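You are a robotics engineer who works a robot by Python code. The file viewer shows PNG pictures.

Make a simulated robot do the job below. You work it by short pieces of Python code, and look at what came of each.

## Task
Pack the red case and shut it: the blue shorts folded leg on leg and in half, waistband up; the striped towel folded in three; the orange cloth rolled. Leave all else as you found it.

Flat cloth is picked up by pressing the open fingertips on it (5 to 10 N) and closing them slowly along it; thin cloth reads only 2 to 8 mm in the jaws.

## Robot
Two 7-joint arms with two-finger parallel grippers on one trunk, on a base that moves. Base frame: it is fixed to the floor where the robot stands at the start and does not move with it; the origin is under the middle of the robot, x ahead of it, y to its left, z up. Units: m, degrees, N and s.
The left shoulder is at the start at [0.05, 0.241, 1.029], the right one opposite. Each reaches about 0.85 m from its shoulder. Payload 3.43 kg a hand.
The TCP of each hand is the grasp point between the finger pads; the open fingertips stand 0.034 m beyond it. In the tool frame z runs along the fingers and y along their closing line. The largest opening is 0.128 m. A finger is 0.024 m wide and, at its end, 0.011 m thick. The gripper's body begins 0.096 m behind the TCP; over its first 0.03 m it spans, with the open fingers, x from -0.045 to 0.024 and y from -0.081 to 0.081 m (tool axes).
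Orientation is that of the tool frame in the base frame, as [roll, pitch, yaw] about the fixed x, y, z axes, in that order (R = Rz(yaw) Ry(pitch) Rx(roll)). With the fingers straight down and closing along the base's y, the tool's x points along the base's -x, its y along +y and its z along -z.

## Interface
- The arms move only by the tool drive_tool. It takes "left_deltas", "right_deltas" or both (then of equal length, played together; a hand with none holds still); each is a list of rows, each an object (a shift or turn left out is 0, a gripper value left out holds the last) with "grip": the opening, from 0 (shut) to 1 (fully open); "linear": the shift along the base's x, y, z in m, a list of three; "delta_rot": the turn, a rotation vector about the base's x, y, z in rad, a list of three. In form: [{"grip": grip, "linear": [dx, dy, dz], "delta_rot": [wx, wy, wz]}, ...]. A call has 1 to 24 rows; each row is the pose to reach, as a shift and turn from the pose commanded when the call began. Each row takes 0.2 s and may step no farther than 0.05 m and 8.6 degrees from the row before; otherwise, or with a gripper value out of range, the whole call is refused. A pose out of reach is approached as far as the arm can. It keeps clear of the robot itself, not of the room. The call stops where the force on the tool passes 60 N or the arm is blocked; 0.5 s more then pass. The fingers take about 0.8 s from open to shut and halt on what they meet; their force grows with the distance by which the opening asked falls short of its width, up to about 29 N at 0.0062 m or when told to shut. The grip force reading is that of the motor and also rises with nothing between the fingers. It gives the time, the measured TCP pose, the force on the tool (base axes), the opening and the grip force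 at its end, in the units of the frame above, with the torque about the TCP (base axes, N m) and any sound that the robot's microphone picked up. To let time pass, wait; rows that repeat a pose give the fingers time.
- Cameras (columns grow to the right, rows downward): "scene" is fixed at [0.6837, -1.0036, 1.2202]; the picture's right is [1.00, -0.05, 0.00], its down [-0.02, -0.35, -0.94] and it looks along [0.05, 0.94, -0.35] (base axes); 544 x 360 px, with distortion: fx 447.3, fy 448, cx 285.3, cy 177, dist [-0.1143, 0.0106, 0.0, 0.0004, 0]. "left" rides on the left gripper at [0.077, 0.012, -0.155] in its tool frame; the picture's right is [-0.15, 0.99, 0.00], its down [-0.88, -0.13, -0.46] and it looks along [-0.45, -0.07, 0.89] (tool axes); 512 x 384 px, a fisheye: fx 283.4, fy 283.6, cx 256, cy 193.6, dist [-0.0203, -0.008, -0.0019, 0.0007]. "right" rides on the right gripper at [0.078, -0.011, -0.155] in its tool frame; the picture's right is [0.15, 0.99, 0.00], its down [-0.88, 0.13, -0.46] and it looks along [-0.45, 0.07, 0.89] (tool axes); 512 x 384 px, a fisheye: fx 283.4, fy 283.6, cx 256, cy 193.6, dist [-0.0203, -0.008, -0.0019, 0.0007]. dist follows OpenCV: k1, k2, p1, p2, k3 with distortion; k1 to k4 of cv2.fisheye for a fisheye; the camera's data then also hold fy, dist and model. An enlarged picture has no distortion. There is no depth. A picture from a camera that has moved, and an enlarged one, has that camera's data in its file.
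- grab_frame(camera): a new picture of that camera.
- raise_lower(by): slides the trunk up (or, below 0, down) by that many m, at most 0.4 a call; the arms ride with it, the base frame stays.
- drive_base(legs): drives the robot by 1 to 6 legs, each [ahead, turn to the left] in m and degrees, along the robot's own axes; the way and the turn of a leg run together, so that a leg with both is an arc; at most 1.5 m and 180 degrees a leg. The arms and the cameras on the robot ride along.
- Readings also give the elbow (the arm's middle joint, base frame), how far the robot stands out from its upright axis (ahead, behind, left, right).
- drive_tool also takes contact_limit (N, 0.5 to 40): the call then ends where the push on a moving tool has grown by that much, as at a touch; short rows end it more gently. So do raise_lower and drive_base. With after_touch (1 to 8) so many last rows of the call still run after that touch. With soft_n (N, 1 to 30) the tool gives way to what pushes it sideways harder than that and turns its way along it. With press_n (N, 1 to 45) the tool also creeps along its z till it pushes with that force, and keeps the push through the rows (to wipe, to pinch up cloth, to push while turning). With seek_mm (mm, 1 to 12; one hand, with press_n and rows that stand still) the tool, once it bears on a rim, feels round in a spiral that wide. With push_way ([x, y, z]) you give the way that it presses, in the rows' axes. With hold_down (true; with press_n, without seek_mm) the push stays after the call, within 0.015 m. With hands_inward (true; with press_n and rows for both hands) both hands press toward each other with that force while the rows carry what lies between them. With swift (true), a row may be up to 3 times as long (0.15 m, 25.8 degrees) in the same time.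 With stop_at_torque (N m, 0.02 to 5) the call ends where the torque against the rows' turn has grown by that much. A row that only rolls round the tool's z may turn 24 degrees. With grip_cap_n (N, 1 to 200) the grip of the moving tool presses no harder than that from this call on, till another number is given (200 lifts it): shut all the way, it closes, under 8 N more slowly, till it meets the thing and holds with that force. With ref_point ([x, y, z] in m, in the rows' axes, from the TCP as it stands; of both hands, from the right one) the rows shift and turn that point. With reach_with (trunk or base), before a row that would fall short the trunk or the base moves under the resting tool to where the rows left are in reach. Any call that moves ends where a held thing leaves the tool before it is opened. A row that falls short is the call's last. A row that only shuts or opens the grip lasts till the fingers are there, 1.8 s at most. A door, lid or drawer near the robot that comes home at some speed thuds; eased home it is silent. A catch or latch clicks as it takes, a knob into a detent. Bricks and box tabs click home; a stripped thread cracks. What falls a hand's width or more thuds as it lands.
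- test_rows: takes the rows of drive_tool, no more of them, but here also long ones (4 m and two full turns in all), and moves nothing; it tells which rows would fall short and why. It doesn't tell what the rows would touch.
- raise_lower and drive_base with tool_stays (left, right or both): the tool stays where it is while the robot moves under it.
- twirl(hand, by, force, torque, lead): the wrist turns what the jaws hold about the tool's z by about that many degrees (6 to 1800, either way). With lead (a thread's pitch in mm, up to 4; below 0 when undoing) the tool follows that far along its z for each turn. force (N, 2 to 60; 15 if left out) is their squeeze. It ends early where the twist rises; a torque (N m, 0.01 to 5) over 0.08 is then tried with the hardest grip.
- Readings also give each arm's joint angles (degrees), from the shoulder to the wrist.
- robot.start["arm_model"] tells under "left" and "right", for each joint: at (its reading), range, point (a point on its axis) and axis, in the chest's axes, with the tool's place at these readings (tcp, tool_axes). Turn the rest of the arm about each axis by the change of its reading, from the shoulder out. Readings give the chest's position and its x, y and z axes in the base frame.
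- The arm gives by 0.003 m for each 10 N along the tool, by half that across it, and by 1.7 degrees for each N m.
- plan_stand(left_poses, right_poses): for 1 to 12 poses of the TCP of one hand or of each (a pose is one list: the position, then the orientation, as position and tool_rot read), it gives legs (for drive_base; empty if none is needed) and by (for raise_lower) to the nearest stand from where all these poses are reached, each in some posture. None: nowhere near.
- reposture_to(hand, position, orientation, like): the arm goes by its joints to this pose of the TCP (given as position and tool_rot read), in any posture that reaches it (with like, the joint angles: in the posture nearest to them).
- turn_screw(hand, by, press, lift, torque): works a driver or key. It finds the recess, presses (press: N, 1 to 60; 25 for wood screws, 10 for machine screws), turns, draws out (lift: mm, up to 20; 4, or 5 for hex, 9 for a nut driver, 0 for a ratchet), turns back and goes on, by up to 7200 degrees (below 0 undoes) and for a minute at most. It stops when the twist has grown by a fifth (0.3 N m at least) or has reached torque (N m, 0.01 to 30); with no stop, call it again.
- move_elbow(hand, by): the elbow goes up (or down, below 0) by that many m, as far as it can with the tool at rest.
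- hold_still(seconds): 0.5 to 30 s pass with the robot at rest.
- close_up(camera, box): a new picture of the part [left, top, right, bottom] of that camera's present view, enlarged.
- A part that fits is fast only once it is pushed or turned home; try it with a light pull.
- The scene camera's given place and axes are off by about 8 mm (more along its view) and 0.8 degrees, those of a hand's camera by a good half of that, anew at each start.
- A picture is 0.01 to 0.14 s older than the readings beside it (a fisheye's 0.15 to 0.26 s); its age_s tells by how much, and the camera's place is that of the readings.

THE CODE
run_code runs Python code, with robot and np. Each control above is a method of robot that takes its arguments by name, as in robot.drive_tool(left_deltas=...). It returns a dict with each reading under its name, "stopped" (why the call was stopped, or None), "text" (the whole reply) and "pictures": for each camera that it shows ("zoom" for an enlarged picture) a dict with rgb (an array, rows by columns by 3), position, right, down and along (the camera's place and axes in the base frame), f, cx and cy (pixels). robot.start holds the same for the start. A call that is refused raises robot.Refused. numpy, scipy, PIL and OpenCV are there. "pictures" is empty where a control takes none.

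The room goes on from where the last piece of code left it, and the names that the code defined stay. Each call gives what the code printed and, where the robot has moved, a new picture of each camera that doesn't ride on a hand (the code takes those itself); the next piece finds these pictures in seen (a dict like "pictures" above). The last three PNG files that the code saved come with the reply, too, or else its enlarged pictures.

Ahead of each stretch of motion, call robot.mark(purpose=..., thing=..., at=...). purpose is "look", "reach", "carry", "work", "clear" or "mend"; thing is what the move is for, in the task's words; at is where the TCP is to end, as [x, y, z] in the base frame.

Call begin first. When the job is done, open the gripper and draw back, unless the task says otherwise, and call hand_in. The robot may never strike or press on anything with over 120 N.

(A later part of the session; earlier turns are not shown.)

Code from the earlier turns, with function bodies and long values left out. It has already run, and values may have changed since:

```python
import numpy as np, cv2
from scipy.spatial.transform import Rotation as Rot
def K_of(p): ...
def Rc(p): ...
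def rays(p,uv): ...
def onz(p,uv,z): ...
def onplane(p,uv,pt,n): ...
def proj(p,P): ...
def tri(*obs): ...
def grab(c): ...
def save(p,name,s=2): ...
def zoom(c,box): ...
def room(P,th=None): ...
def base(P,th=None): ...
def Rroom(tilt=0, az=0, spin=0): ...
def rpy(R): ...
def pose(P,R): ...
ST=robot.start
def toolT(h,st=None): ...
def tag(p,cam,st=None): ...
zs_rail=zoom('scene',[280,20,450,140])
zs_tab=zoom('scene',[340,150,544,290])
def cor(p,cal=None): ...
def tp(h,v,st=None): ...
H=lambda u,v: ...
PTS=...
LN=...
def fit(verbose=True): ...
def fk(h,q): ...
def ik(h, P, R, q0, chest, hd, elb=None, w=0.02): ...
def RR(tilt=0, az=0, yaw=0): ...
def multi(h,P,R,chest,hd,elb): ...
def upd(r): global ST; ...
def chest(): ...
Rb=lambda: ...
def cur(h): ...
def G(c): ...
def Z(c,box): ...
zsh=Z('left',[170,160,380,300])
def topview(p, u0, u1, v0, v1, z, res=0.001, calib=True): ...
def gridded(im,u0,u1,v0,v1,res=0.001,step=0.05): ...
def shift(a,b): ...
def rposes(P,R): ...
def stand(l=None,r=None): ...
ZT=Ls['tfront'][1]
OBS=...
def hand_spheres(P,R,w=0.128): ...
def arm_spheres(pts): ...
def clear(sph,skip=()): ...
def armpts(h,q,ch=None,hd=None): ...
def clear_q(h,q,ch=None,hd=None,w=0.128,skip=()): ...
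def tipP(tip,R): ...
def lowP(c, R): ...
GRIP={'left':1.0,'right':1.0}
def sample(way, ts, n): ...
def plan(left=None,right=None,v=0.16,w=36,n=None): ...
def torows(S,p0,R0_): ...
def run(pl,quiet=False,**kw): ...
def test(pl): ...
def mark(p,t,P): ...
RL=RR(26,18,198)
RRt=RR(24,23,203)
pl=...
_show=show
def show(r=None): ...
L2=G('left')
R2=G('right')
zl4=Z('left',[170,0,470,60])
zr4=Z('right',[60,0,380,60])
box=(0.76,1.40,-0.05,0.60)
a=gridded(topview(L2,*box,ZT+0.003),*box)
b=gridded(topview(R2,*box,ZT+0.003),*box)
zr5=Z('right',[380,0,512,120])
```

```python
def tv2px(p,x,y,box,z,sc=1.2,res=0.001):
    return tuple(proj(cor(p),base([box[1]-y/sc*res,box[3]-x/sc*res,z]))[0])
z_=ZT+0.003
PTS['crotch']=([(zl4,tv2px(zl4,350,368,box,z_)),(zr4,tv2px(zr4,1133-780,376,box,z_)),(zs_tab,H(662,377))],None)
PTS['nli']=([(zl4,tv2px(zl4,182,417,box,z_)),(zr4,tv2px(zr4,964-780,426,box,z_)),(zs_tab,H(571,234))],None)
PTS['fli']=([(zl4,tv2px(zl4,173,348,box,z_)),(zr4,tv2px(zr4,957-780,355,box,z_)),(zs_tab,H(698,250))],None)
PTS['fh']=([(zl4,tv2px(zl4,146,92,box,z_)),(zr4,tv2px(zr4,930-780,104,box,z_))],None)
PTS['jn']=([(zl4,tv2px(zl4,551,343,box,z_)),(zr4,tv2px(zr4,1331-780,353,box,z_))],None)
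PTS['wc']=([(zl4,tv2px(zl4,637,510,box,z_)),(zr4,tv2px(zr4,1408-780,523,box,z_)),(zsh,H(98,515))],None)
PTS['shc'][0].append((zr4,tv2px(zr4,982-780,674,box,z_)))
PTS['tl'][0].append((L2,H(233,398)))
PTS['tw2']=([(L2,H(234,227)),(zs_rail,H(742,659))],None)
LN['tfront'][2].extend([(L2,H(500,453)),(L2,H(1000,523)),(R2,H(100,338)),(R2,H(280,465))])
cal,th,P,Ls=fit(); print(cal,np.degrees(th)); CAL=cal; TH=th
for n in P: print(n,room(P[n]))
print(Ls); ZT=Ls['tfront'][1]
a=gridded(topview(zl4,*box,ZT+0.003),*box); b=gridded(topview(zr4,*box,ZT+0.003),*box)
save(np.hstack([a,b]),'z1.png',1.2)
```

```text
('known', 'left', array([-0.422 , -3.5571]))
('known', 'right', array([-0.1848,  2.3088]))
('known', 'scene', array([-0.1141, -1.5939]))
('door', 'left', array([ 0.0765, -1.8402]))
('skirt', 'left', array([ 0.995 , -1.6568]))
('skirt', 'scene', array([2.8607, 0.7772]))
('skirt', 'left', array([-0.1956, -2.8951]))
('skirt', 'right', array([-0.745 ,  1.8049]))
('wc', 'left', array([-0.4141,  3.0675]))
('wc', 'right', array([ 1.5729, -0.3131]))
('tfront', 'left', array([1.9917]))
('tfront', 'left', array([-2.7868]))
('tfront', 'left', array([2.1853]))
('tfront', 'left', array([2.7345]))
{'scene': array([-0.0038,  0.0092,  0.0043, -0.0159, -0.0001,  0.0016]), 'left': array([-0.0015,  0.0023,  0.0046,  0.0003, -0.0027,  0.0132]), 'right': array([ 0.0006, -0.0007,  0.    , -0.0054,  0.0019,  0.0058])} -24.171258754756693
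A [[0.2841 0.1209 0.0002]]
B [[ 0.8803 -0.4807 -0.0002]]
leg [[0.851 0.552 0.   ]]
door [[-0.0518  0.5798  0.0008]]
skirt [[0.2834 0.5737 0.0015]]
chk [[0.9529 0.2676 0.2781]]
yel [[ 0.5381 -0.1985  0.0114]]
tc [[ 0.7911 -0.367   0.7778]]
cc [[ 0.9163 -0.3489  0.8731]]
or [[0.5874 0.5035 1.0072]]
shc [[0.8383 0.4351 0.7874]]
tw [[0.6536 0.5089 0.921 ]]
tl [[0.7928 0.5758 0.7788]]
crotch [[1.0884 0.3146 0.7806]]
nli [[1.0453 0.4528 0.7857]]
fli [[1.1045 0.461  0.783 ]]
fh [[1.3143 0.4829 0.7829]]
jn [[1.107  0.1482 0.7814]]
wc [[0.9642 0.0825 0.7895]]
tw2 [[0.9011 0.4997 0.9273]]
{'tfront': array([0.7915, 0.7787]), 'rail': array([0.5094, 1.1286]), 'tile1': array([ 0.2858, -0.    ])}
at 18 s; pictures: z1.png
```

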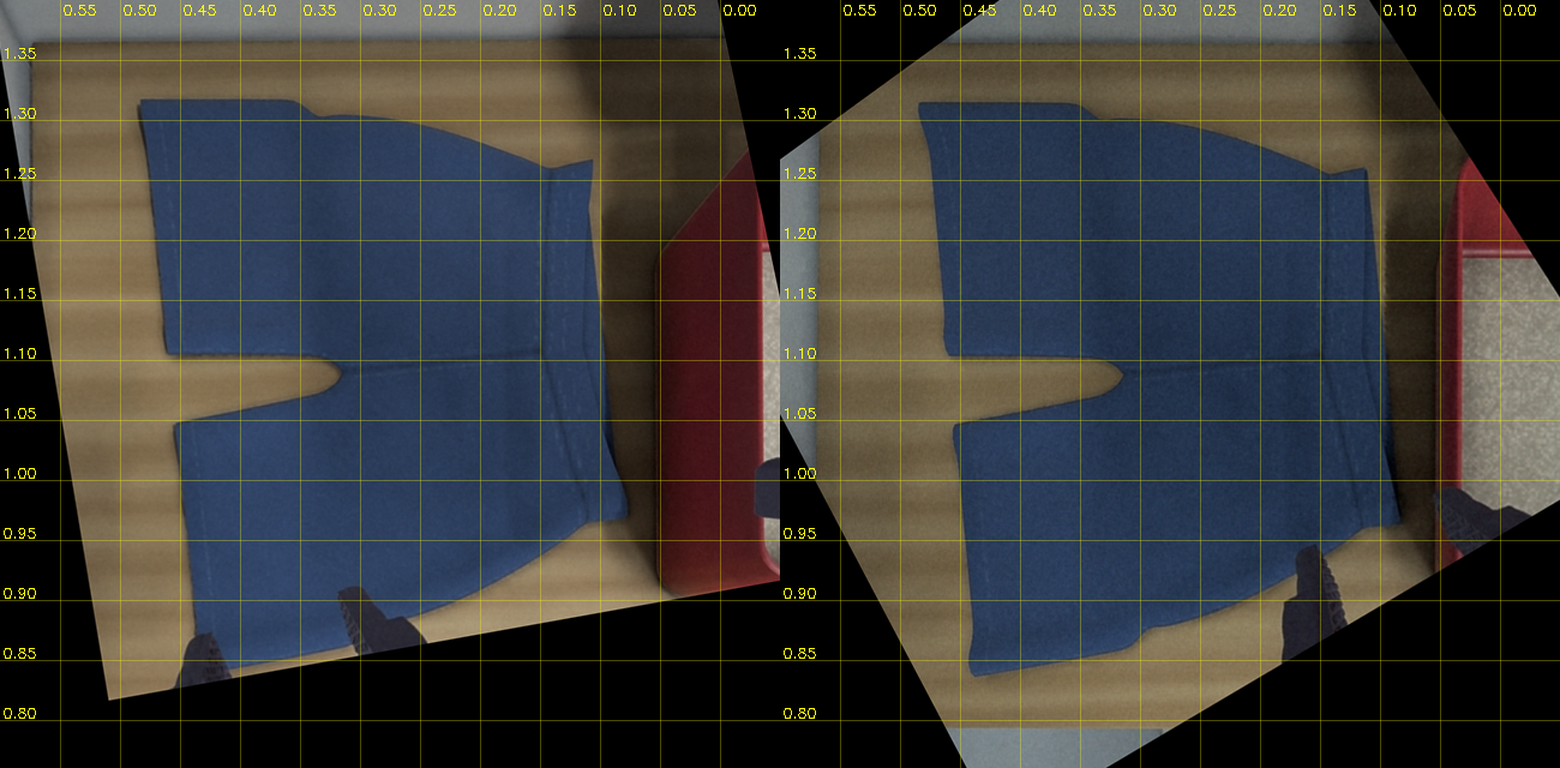

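```python
OBS['cleft']=([0.893,0.04,0.78],[1.21,0.056,0.875])
RL=RR(26,15,195); RRt=RR(24,23,203)
cL=np.array([0.859,0.398,ZT+0.010]); cR=np.array([0.968,0.122,ZT+0.010])
PL=lowP(cL,RL); PR=lowP(cR,RRt)
pl=plan(left=[(PL+[-0.002,-0.008,0.05],RL,0.39),(PL,RL,0.39)],right=[(PR+[-0.002,0,0.05],RRt,0.39),(PR,RRt,0.39)],v=0.13)
test(pl)
mark('reach','blue shorts',PL)
r=run(pl)
for h in('left','right'): print(h,clear_q(h,ST[h+'_joint angles'],w=0.05))
save(G('left'),'z1.png');save(G('right'),'z2.png')
```

```text
8 rows: every row is in reach
   left {'towel': (0.02, 'body', 7), 'table': (0.012, 'finger', 7)}
   right {'cleft': (0.013, 'finger', 7), 'cfront': (0.025, 'body', 7), 'table': (0.012, 'finger', 7)}
NOTE: None ["left joints allow a turn about the tool's z of: [200.0, -140.0]", "right joints allow a turn about the tool's z of: [150.0, -190.0]"]
t 19.8 chest [0.207 0.066 1.18 ] hd 20.9
  l [0.8541 0.3953 0.825 ] z [ 0.43  0.12 -0.9 ] x [0.87 0.23 0.44] F [-3.   3.3  1.8] w 0.0499 gf 0.0 elb [0.464 0.378 1.117] q [  80   -4 -109   23  -90   50   27]
  r [0.9648 0.1211 0.8245] z [ 0.37  0.15 -0.92] x [0.84 0.36 0.4 ] F [0.5 2.8 4.4] w 0.0499 gf 0.2 elb [ 0.636 -0.083  1.102] q [  75   13  -83   31 -108   56   19]
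left [(0.012, 'table', 'finger'), (0.023, 'towel', 'body'), (0.061, 'orange', 'upper')]
right [(0.011, 'cleft', 'finger'), (0.011, 'table', 'finger'), (0.025, 'cfront', 'body')]
at 20 s; pictures: scene, z1.png, z2.png
```

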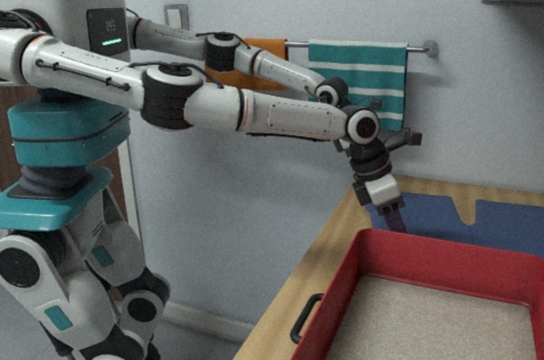

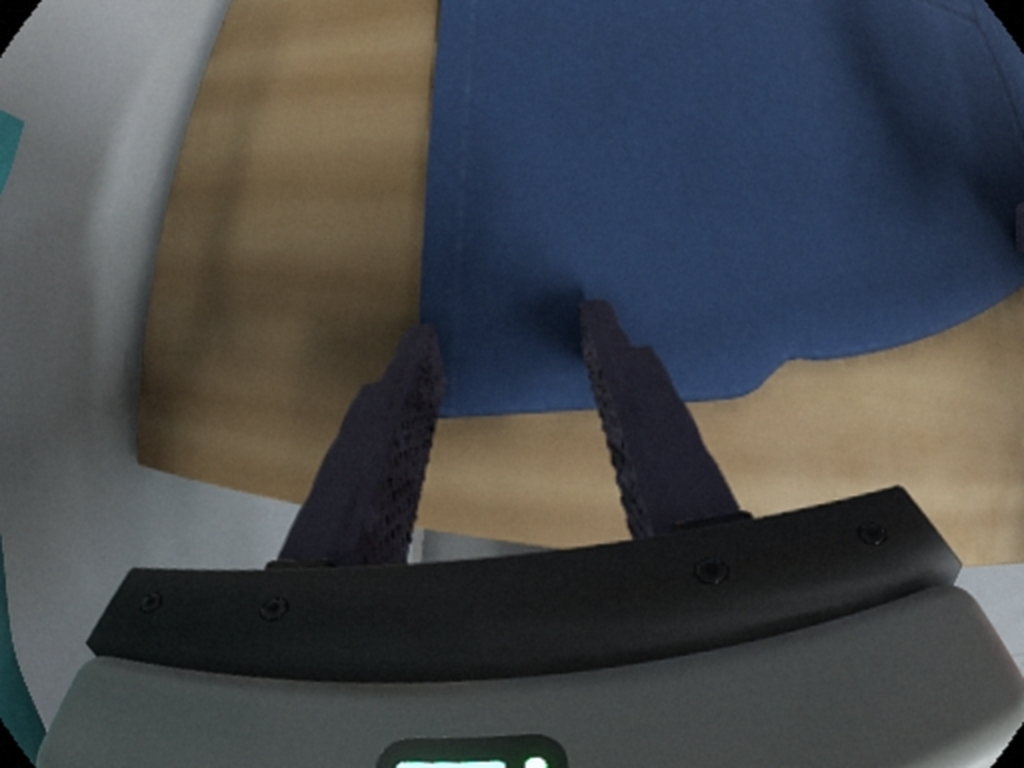

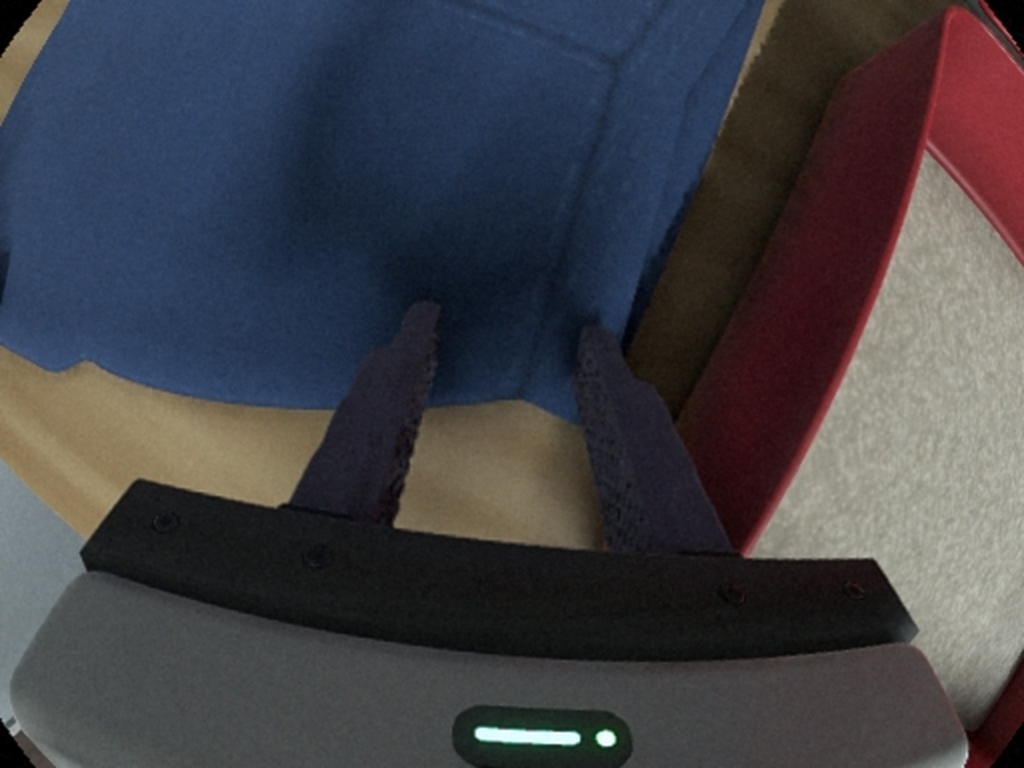

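```python
def pinch(hands,n_hold=5,n_close=7,press=9,shift=None,way=(0,0,-1)):
    kw={}
    for h in hands:
        s=[float(x) for x in Rb()@np.array((shift or {}).get(h,[0,0,0]),float)]
        g0=GRIP[h]; kw[h+'_deltas']=[{'linear':s,'grip':g0}]*n_hold+[{'linear':s,'grip':float(g0*(1-(i+1)/n_close))} for i in range(n_close)]
    r=robot.drive_tool(press_n=press,push_way=[float(x) for x in Rb()@np.array(way,float)],**kw)
    for h in hands: GRIP[h]=0.0
    show(r); return r
mark('work','blue shorts',PL-[0,0,0.01])
r=pinch(['left','right'],shift={'left':[0,-0.004,-0.002],'right':[0,0,-0.002]})
save(Z('left',[170,110,350,240]),'z1.png',1.5);save(Z('right',[170,110,350,240]),'z2.png',1.5)
```

```text
NOTE: None ["left joints allow a turn about the tool's z of: [190.0, -150.0]", "right joints allow a turn about the tool's z of: [150.0, -190.0]"]
t 27.7 chest [0.206 0.065 1.18 ] hd 20.9
  l [0.856  0.3915 0.8179] z [ 0.43  0.11 -0.89] x [0.86 0.23 0.45] F [-1.   2.6  8.7] w 0.009 gf 11.2 elb [0.465 0.36  1.108] q [  78   -8 -107   16  -88   49   23]
  r [0.9651 0.1227 0.8184] z [ 0.38  0.16 -0.91] x [0.84 0.35 0.41] F [ 1.   3.9 10. ] w 0.0074 gf 6.0 elb [ 0.634 -0.078  1.098] q [  74   12  -83   29 -108   55   18]
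at 28 s; pictures: scene, z1.png, z2.png
```

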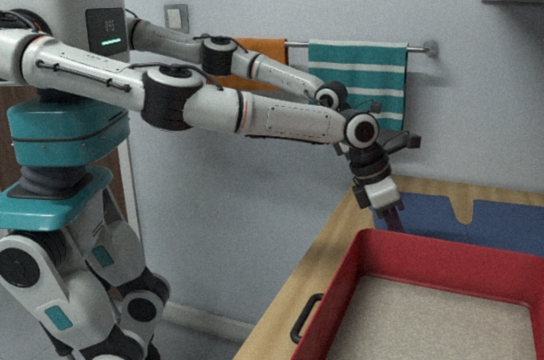

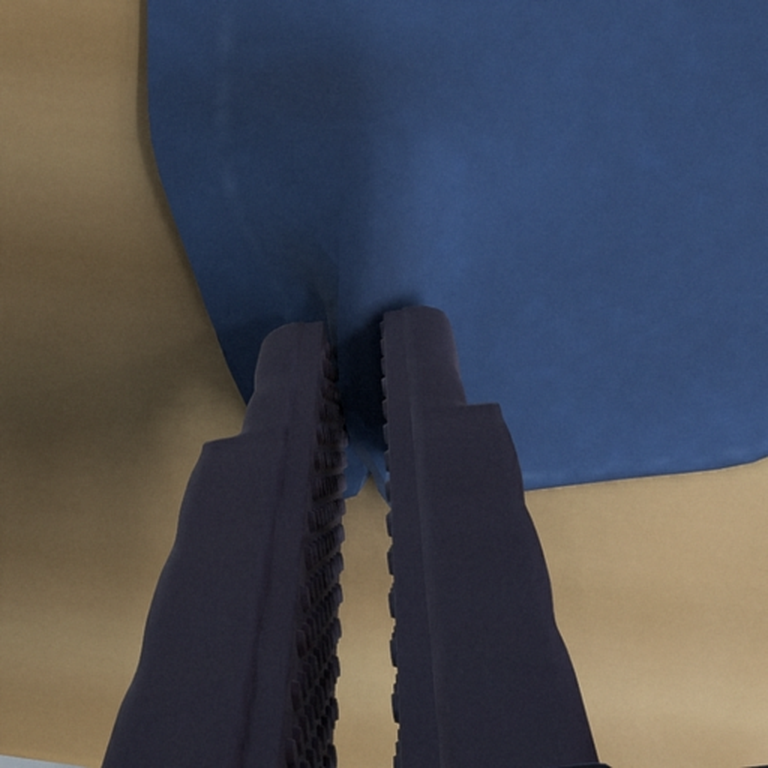

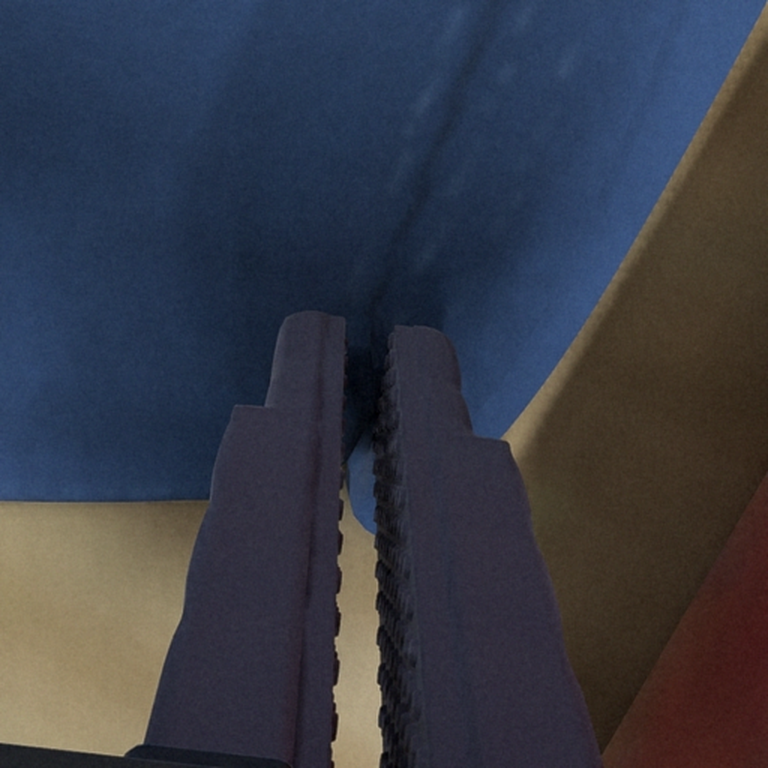

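```python
pL,_=cur('left'); pR,_=cur('right')
pl=plan(left=[(pL+[-0.012,0,0.025],RL),(pL+[-0.07,0.006,0.045],RL)],right=[(pR+[-0.012,0,0.025],RRt),(pR+[-0.085,0.004,0.04],RRt)],v=0.09)
test(pl)
mark('work','blue shorts',pL+[-0.07,0.006,0.045])
r=run(pl)
show(robot.move_elbow(hand='left',by=-0.12))
for h in('left','right'): print(h,clear_q(h,ST[h+'_joint angles'],w=0.01))
def tops(box=(0.66,1.38,0.0,0.6),z=None,names=('left','right'),zb=None,sc=1.2,fn='z1.png'):
    global TV
    TV={}
    for h in names: TV[h]=Z(h,(zb or {}).get(h,[130,0,390,120]))
    save(np.hstack([gridded(topview(TV[h],*box,ZT+0.004 if z is None else z),*box) for h in names]),fn,sc)
tops(); save(G('left'),'z2.png',1.5);save(G('right'),'z3.png',1.5)
```

```text
6 rows: every row is in reach
   left {'table': (0.019, 'finger', 0), 'towel': (0.019, 'body', 5)}
   right {'table': (0.02, 'finger', 0), 'cleft': (0.029, 'body', 0), 'cfront': (0.031, 'body', 0)}
NOTE: None ["left joints allow a turn about the tool's z of: [220.0, -120.0]", "right joints allow a turn about the tool's z of: [150.0, -220.0]", 'the left forearm leant on something, up to 11 N']
t 29.4 chest [0.207 0.065 1.18 ] hd 20.9
  l [0.7846 0.3969 0.8586] z [ 0.42  0.12 -0.9 ] x [0.87 0.23 0.44] F [-2.2  1.1  1. ] w 0.0086 gf 9.7 elb [0.427 0.48  1.179] q [  92   16 -115   66 -100   50   54]
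  r [0.8795 0.1242 0.8531] z [ 0.38  0.15 -0.91] x [0.84 0.36 0.41] F [0.7 4.4 2.1] w 0.0062 gf 3.2 elb [ 0.643 -0.17   1.113] q [  76   29  -88   72 -118   65   46]
NOTE: stopped (left hand): the arm was blocked (forearm on something outside); the commanded pose is now the measured one ['left hand out of reach, approached as far as the arm can: row 1', 'the left forearm leant on something, up to 102 N', 'hardest press of base, trunk or arm so far: 69 N', 'stopped (left hand): the arm was blocked (forearm on something outside); the commanded pose is now the measured one']
t 31.3 chest [0.208 0.064 1.179] hd 20.9
  l [0.7944 0.3913 0.8767] z [ 0.44  0.11 -0.89] x [0.86 0.21 0.46] F [-2.8  2.5  2.1] w 0.0082 gf 9.4 elb [0.427 0.481 1.178] q [  91   16 -111   66 -102   52   52]
  r [0.881  0.1234 0.8551] z [ 0.37  0.15 -0.91] x [0.84 0.36 0.41] F [0.5 3.4 2.4] w 0.0039 gf 28.7 elb [ 0.643 -0.168  1.114] q [  76   29  -87   72 -117   65   46]
left [(-0.017, 'orange', 'upper'), (-0.009, 'rail', 'upper'), (0.028, 'towel', 'body')]
right [(0.041, 'cleft', 'finger'), (0.042, 'table', 'finger'), (0.047, 'cfront', 'finger')]
at 32 s; hardest press of base, trunk or arm so far: 69 N; pictures: scene, z1.png, z2.png, z3.png
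```

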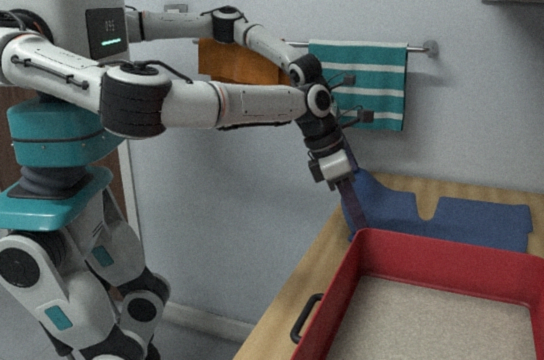

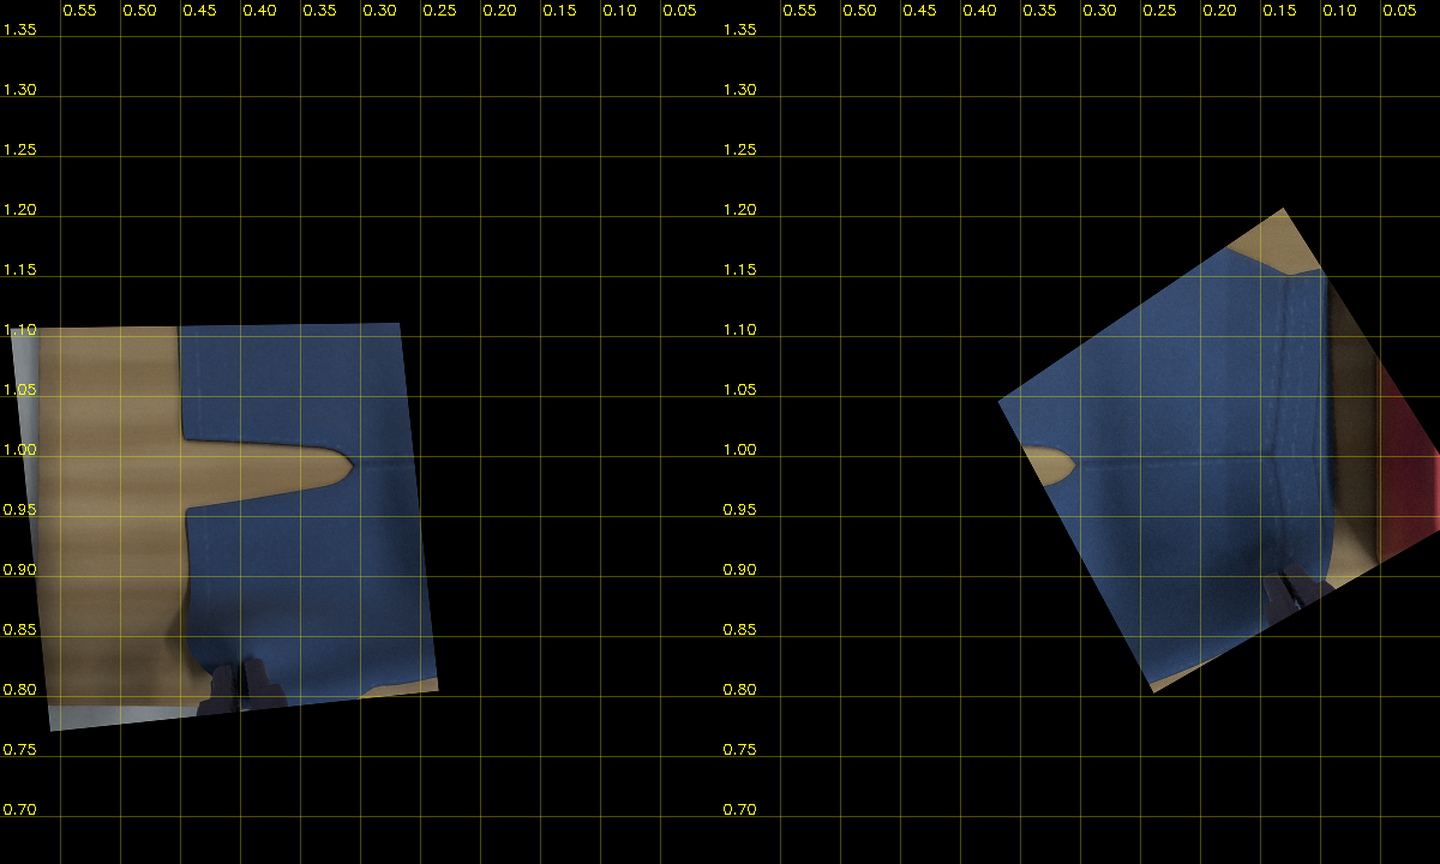

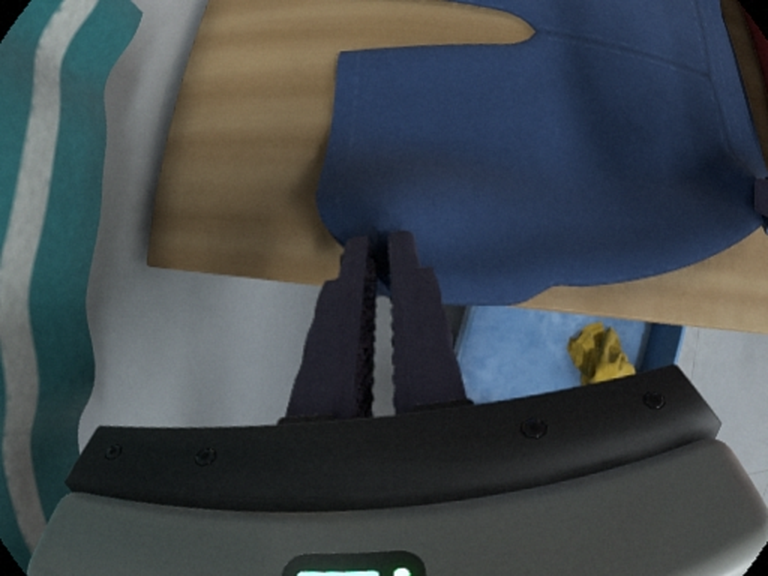

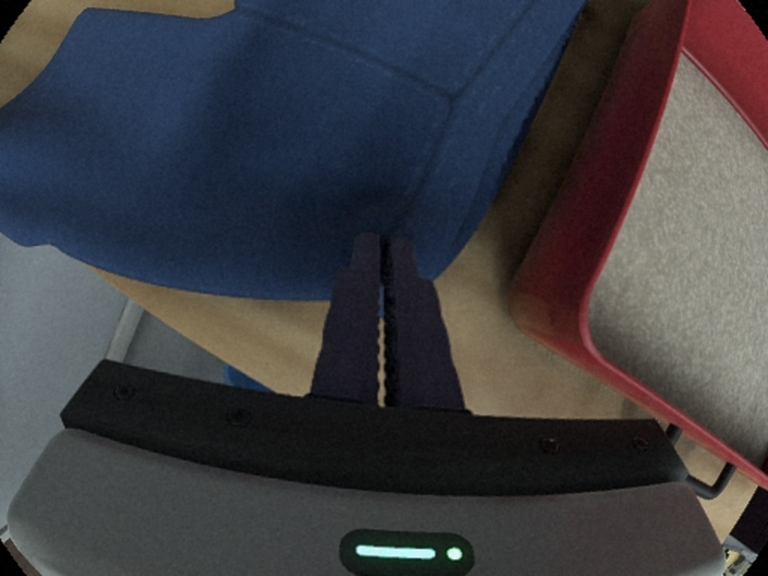

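```python
mark('mend','blue shorts',cur('left')[0])
show(robot.move_elbow(hand='left',by=0.09))
for h in('left','right'): print(h,clear_q(h,ST[h+'_joint angles'],w=0.01))
save(Z('scene',[170,0,340,110]),'z1.png',2)
```

```text
NOTE: None ['the left forearm leant on something, up to 18 N', 'hardest press of base, trunk or arm so far: 69 N']
t 33.5 chest [0.208 0.066 1.179] hd 20.9
  l [0.7944 0.3933 0.8762] z [ 0.44  0.11 -0.89] x [0.86 0.22 0.46] F [-3.   3.3  0.9] w 0.0082 gf 9.4 elb [0.446 0.426 1.252] q [ 107    4 -145   66  -70   32   50]
  r [0.8805 0.1251 0.8544] z [ 0.37  0.15 -0.91] x [0.84 0.36 0.4 ] F [-0.   3.2  2.5] w 0.0039 gf 28.7 elb [ 0.643 -0.168  1.113] q [  76   29  -87   72 -117   65   46]
left [(0.025, 'towel', 'body'), (0.05, 'orange', 'fore'), (0.058, 'rail', 'fore')]
right [(0.042, 'table', 'finger'), (0.045, 'cleft', 'finger'), (0.05, 'cfront', 'finger')]
at 34 s; hardest press of base, trunk or arm so far: 69 N; pictures: scene, z1.png
```

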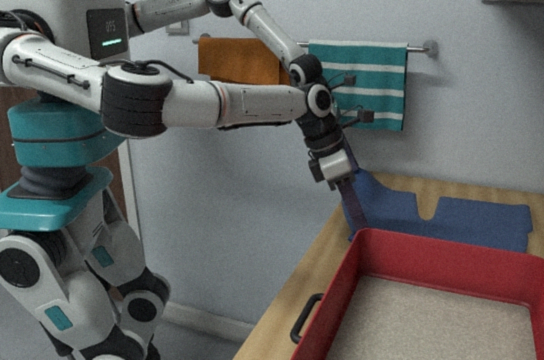

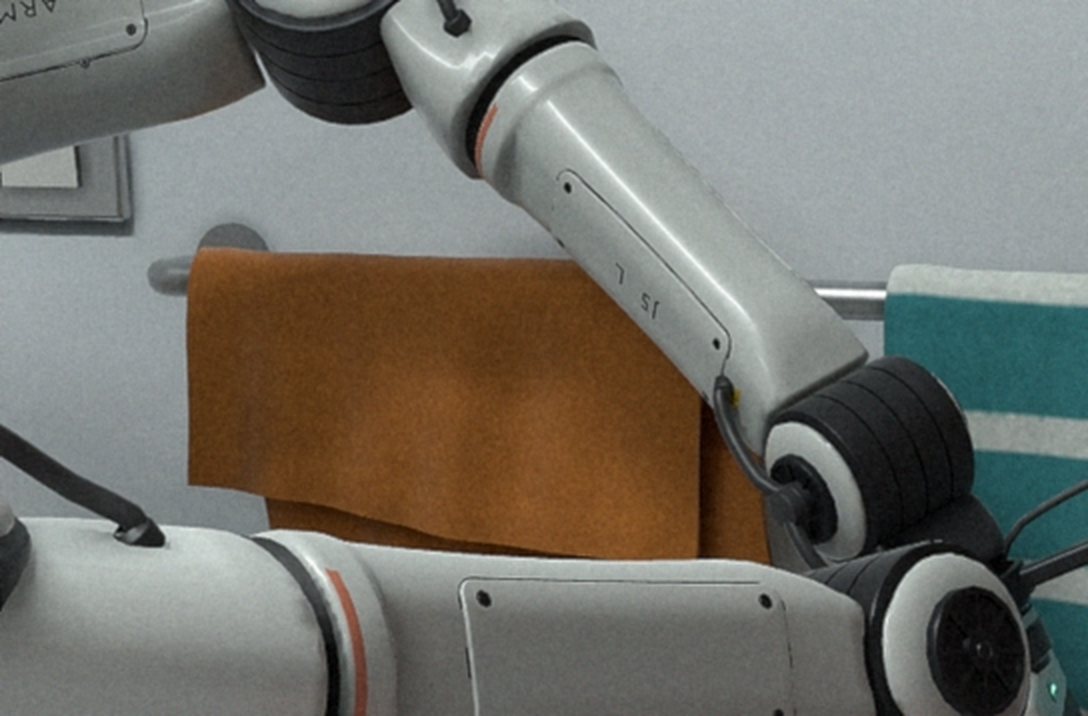

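```python
def tipof(h):
    p,R=cur(h); sx=-np.sign(R[2,0]) if abs(R[2,0])>0.02 else 0
    return p+0.034*R[:,2]+sx*0.012*R[:,0]
def swivels(h,P,R,ch=None,hd=None,w=0.01,skip=('table',)):
    if ch is None: ch,hd=chest()
    C=Rot.from_euler('z',hd,degrees=True).as_matrix(); sh=ch+C@np.array([0.05,0.241 if h=='left' else -0.241,0]); wr=P-0.236*R[:,2]
    d=np.linalg.norm(wr-sh); e=(wr-sh)/d; off=np.sqrt(max(0.3057**2-d*d/4,0)); out=np.cross([0,0,1],e); out/=np.linalg.norm(out); up=np.cross(e,out)
    if h=='right': out=-out
    res={}
    for a in(55,20,0,-30,-50,-70):
        el=(sh+wr)/2+off*(np.cos(np.radians(a))*out+np.sin(np.radians(a))*up)
        res[a]=clear(arm_spheres(np.array([sh,sh,sh,el,el,wr,wr])))[0][:2]
    print(h,'d',round(d,3),res); return d
tL=tipof('left'); R_=RR(11,15,195); P_=lowP(tL+[0,0,-0.005],R_)
swivels('left',P_,R_)
pl=plan(left=[(P_,R_)],w=20); test(pl)
mark('mend','blue shorts',P_)
r=run(pl); print(clear_q('left',ST['left_joint angles'],w=0.01)); swivels('left',*cur('left'))
```

```text
left d 0.602 {55: (0.056, 'towel'), 20: (0.042, 'orange'), 0: (0.038, 'orange'), -30: (0.046, 'orange'), -50: (0.056, 'towel'), -70: (0.056, 'towel')}
5 rows: every row is in reach
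   left {'towel': (0.014, 'body', 4)}
NOTE: None ["left joints allow a turn about the tool's z of: [190.0, -150.0]", 'hardest press of base, trunk or arm so far: 69 N']
t 35.2 chest [0.208 0.066 1.18 ] hd 20.9
  l [0.8043 0.3949 0.8708] z [ 0.18  0.05 -0.98] x [0.95 0.25 0.19] F [-1.9  2.7  2.5] w 0.0082 gf 9.8 elb [0.468 0.386 1.17 ] q [  90   -4 -128   26  -59   65   20]
  r [0.8806 0.1247 0.8541] z [ 0.37  0.15 -0.91] x [0.84 0.36 0.4 ] F [0.1 3.4 3.7] w 0.0039 gf 29.4 elb [ 0.643 -0.168  1.114] q [  76   29  -87   72 -117   65   46]
[(0.017, 'towel', 'body'), (0.056, 'orange', 'upper'), (0.058, 'table', 'finger')]
left d 0.603 {55: (0.056, 'towel'), 20: (0.044, 'orange'), 0: (0.041, 'orange'), -30: (0.048, 'orange'), -50: (0.056, 'towel'), -70: (0.056, 'towel')}
at 35 s; hardest press of base, trunk or arm so far: 69 N; pictures: scene
```

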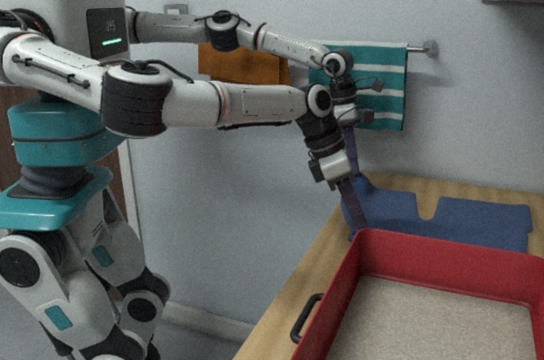

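```python
def swivel_now(h):
    p,R,pts=armpts(h,ST[h+'_joint angles']); sh,el,wr=pts[1],pts[3],pts[5]
    e=(wr-sh)/np.linalg.norm(wr-sh); out=np.cross([0,0,1],e); out/=np.linalg.norm(out); up=np.cross(e,out)
    if h=='right': out=-out
    o=el-sh; return round(float(np.degrees(np.arctan2(o@up,o@out)))),round(float(np.linalg.norm(wr-sh)),3)
def chk(skip=()):
    for h in('left','right'): print('  ',h,'swivel,d',swivel_now(h),clear_q(h,ST[h+'_joint angles'],w=ST[h+'_grip_width'],skip=skip))
show(robot.move_elbow(hand='left',by=-0.08)); chk()
```

```text
NOTE: None ['hardest press of base, trunk or arm so far: 69 N']
t 38.0 chest [0.208 0.066 1.179] hd 20.9
  l [0.804  0.3952 0.8703] z [ 0.18  0.05 -0.98] x [0.95 0.25 0.19] F [-0.9  2.   1.7] w 0.0082 gf 9.6 elb [0.461 0.37  1.095] q [  71   -7  -32   27 -154   84   14]
  r [0.8806 0.1249 0.8543] z [ 0.37  0.15 -0.91] x [0.84 0.36 0.4 ] F [0.5 3.1 3.5] w 0.0039 gf 29.3 elb [ 0.643 -0.168  1.113] q [  76   29  -87   72 -117   65   46]
   left swivel,d (-62, 0.603) [(0.016, 'towel', 'body'), (0.057, 'table', 'finger'), (0.068, 'orange', 'fore')]
   right swivel,d (-4, 0.518) [(0.041, 'table', 'finger'), (0.048, 'cleft', 'finger'), (0.053, 'cfront', 'finger')]
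at 38 s; hardest press of base, trunk or arm so far: 69 N; pictures: scene
```

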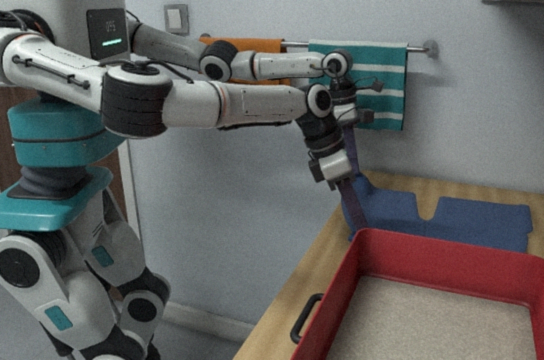

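```python
tL=tipof('left'); tR=tipof('right'); print(tL,tR)
for du,t in((0.05,14),(0.1,20),(0.15,24),(0.19,28)):
    R_=RR(t,15,195); swivels('left',lowP(tL+[-du,0,-0.005],R_),R_)
R_=RR(14,15,195)
pl=plan(left=[(lowP(tL+[-0.05,0.002,-0.005],R_),R_)],right=[(cur('right')[0]+[-0.054,0.002,0.005],RRt)],v=0.08)
mark('work','blue shorts',pl['left'][-1][0])
r=run(pl); chk()
```

```text
[0.7988 0.3937 0.8346] [0.8831 0.1258 0.8183]
left d 0.54 {55: (0.043, 'orange'), 20: (-0.011, 'orange'), 0: (-0.049, 'orange'), -30: (-0.028, 'orange'), -50: (0.005, 'orange'), -70: (0.048, 'orange')}
left d 0.466 {55: (0.039, 'orange'), 20: (-0.026, 'orange'), 0: (-0.052, 'rail'), -30: (-0.052, 'orange'), -50: (-0.02, 'orange'), -70: (0.048, 'orange')}
left d 0.401 {55: (0.038, 'orange'), 20: (-0.028, 'orange'), 0: (-0.052, 'rail'), -30: (-0.048, 'orange'), -50: (-0.011, 'orange'), -70: (0.051, 'orange')}
left d 0.349 {55: (0.035, 'orange'), 20: (-0.035, 'wall'), 0: (-0.052, 'rail'), -30: (-0.042, 'orange'), -50: (-0.001, 'orange'), -70: (0.056, 'orange')}
NOTE: None ["left joints allow a turn about the tool's z of: [210.0, -150.0]", "right joints allow a turn about the tool's z of: [150.0, -240.0]", 'hardest press of base, trunk or arm so far: 69 N']
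t 39.3 chest [0.208 0.066 1.18 ] hd 20.9
  l [0.7522 0.3966 0.8654] z [ 0.24  0.06 -0.97] x [0.94 0.25 0.25] F [-1.2  3.1  1.4] w 0.0082 gf 9.7 elb [0.407 0.434 1.027] q [  58    8  -42   63 -146   93   27]
  r [0.8269 0.1268 0.8593] z [ 0.37  0.15 -0.91] x [0.84 0.36 0.4 ] F [-0.5  3.5  2.3] w 0.0039 gf 28.9 elb [ 0.64  -0.191  1.115] q [  76   33  -88   86 -122   69   57]
   left swivel,d (-51, 0.54) [(0.005, 'orange', 'upper'), (0.016, 'towel', 'body'), (0.056, 'rail', 'upper')]
   right swivel,d (-3, 0.472) [(0.046, 'table', 'finger'), (0.075, 'cleft', 'finger'), (0.079, 'cfront', 'finger')]
at 39 s; hardest press of base, trunk or arm so far: 69 N; pictures: scene
```

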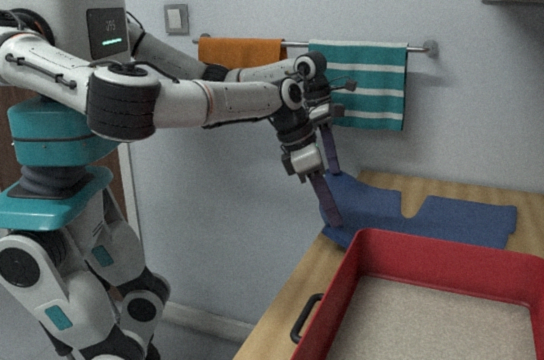

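```python
box=(0.70,1.25,0.0,0.6)
TV={'left':Z('left',[170,0,400,40]),'right':Z('right',[110,0,340,40])}
save(np.hstack([gridded(topview(TV[h],*box,ZT+0.003),*box) for h in TV]),'z1.png',1.2)
sc=Z('scene',[310,150,544,280]); save(sc,'z2.png',2)
save(gridded(topview(sc,*box,ZT+0.003),*box),'z3.png',1.2)
```

```text
at 40 s; hardest press of base, trunk or arm so far: 69 N; pictures: z1.png, z2.png, z3.png
```

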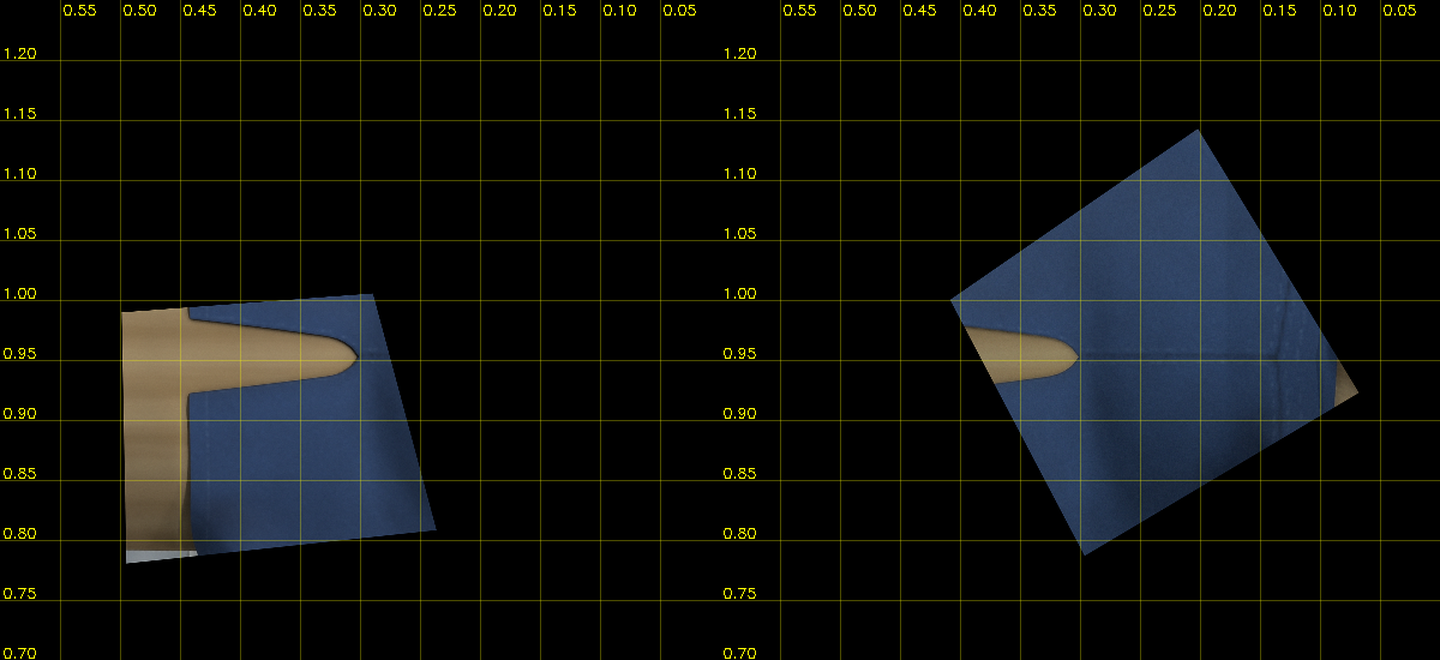

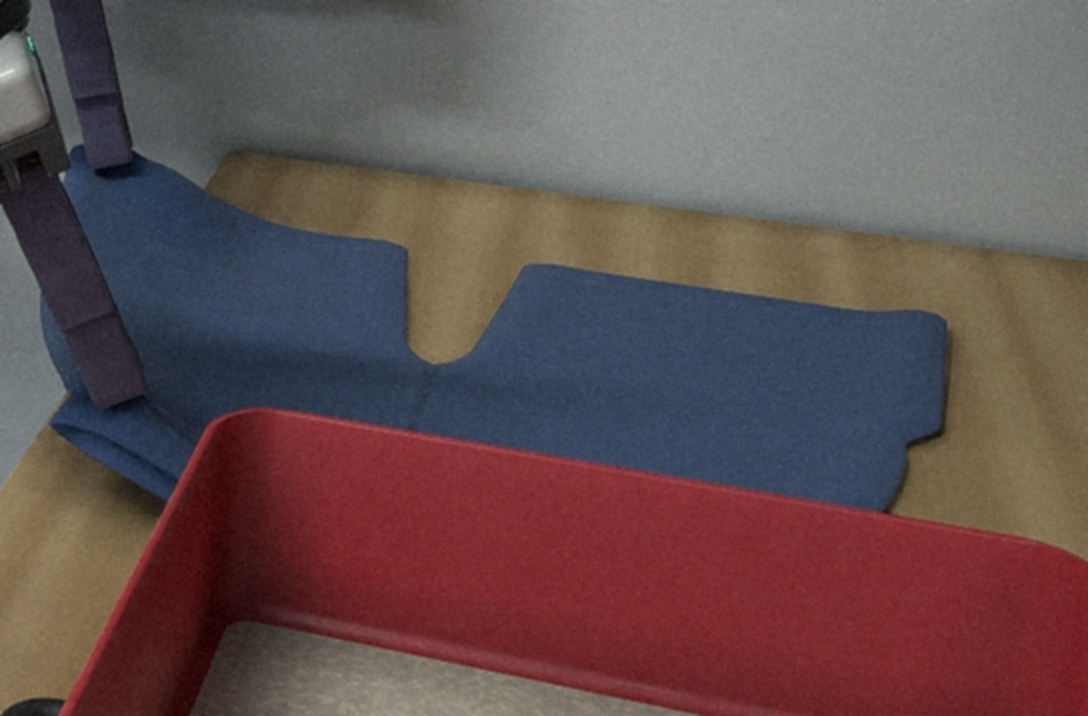

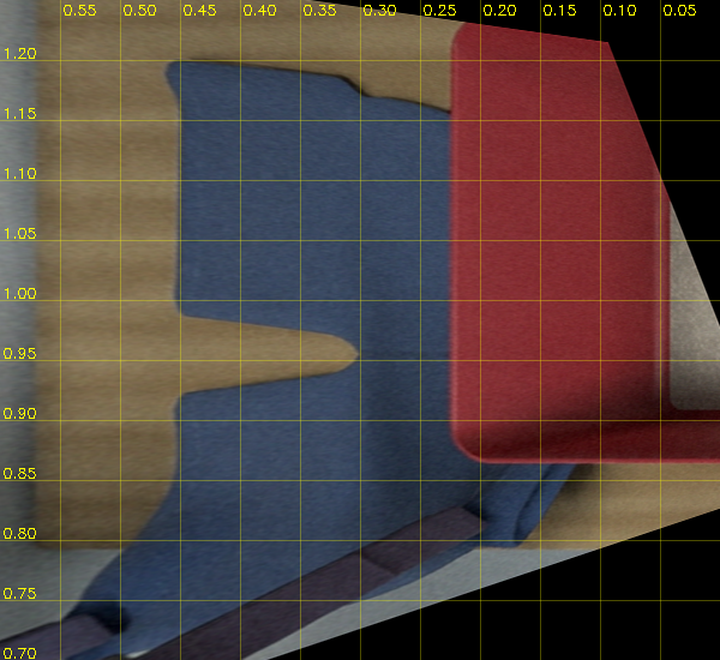

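```python
mark('work','blue shorts',cur('left')[0]+[-0.155,-0.015,0])
show(robot.drive_base(legs=[[-0.14,4.3]])); chk()
sc=Z('scene',[240,150,520,300]); save(sc,'z2.png',2)
box=(0.60,1.15,0.0,0.6)
TV={'left':Z('left',[150,0,450,40]),'right':Z('right',[60,0,360,40])}
save(np.hstack([gridded(topview(TV[h],*box,ZT+0.003),*box) for h in TV]),'z1.png',1.2)
save(gridded(topview(sc,*box,ZT+0.003),*box),'z3.png',1.2)
```

```text
NOTE: None ['hardest press of base, trunk or arm so far: 69 N']
t 40.7 chest [0.075 0.01  1.18 ] hd 25.3
  l [0.5941 0.3805 0.8673] z [ 0.24  0.08 -0.97] x [0.91 0.32 0.25] F [-3.1  2.1  1.2] w 0.0082 gf 9.1 elb [0.248 0.392 1.027] q [  58    8  -42   64 -146   93   27]
  r [0.6884 0.1171 0.8607] z [ 0.37  0.19 -0.91] x [0.81 0.41 0.41] F [-0.4  3.   2.5] w 0.0039 gf 29.3 elb [ 0.529 -0.215  1.114] q [  76   34  -88   87 -122   69   57]
   left swivel,d (-51, 0.54) [(0.039, 'orange', 'body'), (0.075, 'towel', 'cam'), (0.087, 'rail', 'fore')]
   right swivel,d (-3, 0.47) [(0.095, 'table', 'finger'), (0.19, 'cleft', 'finger'), (0.192, 'cfront', 'finger')]
at 42 s; hardest press of base, trunk or arm so far: 69 N; pictures: scene, z2.png, z1.png, z3.png
```

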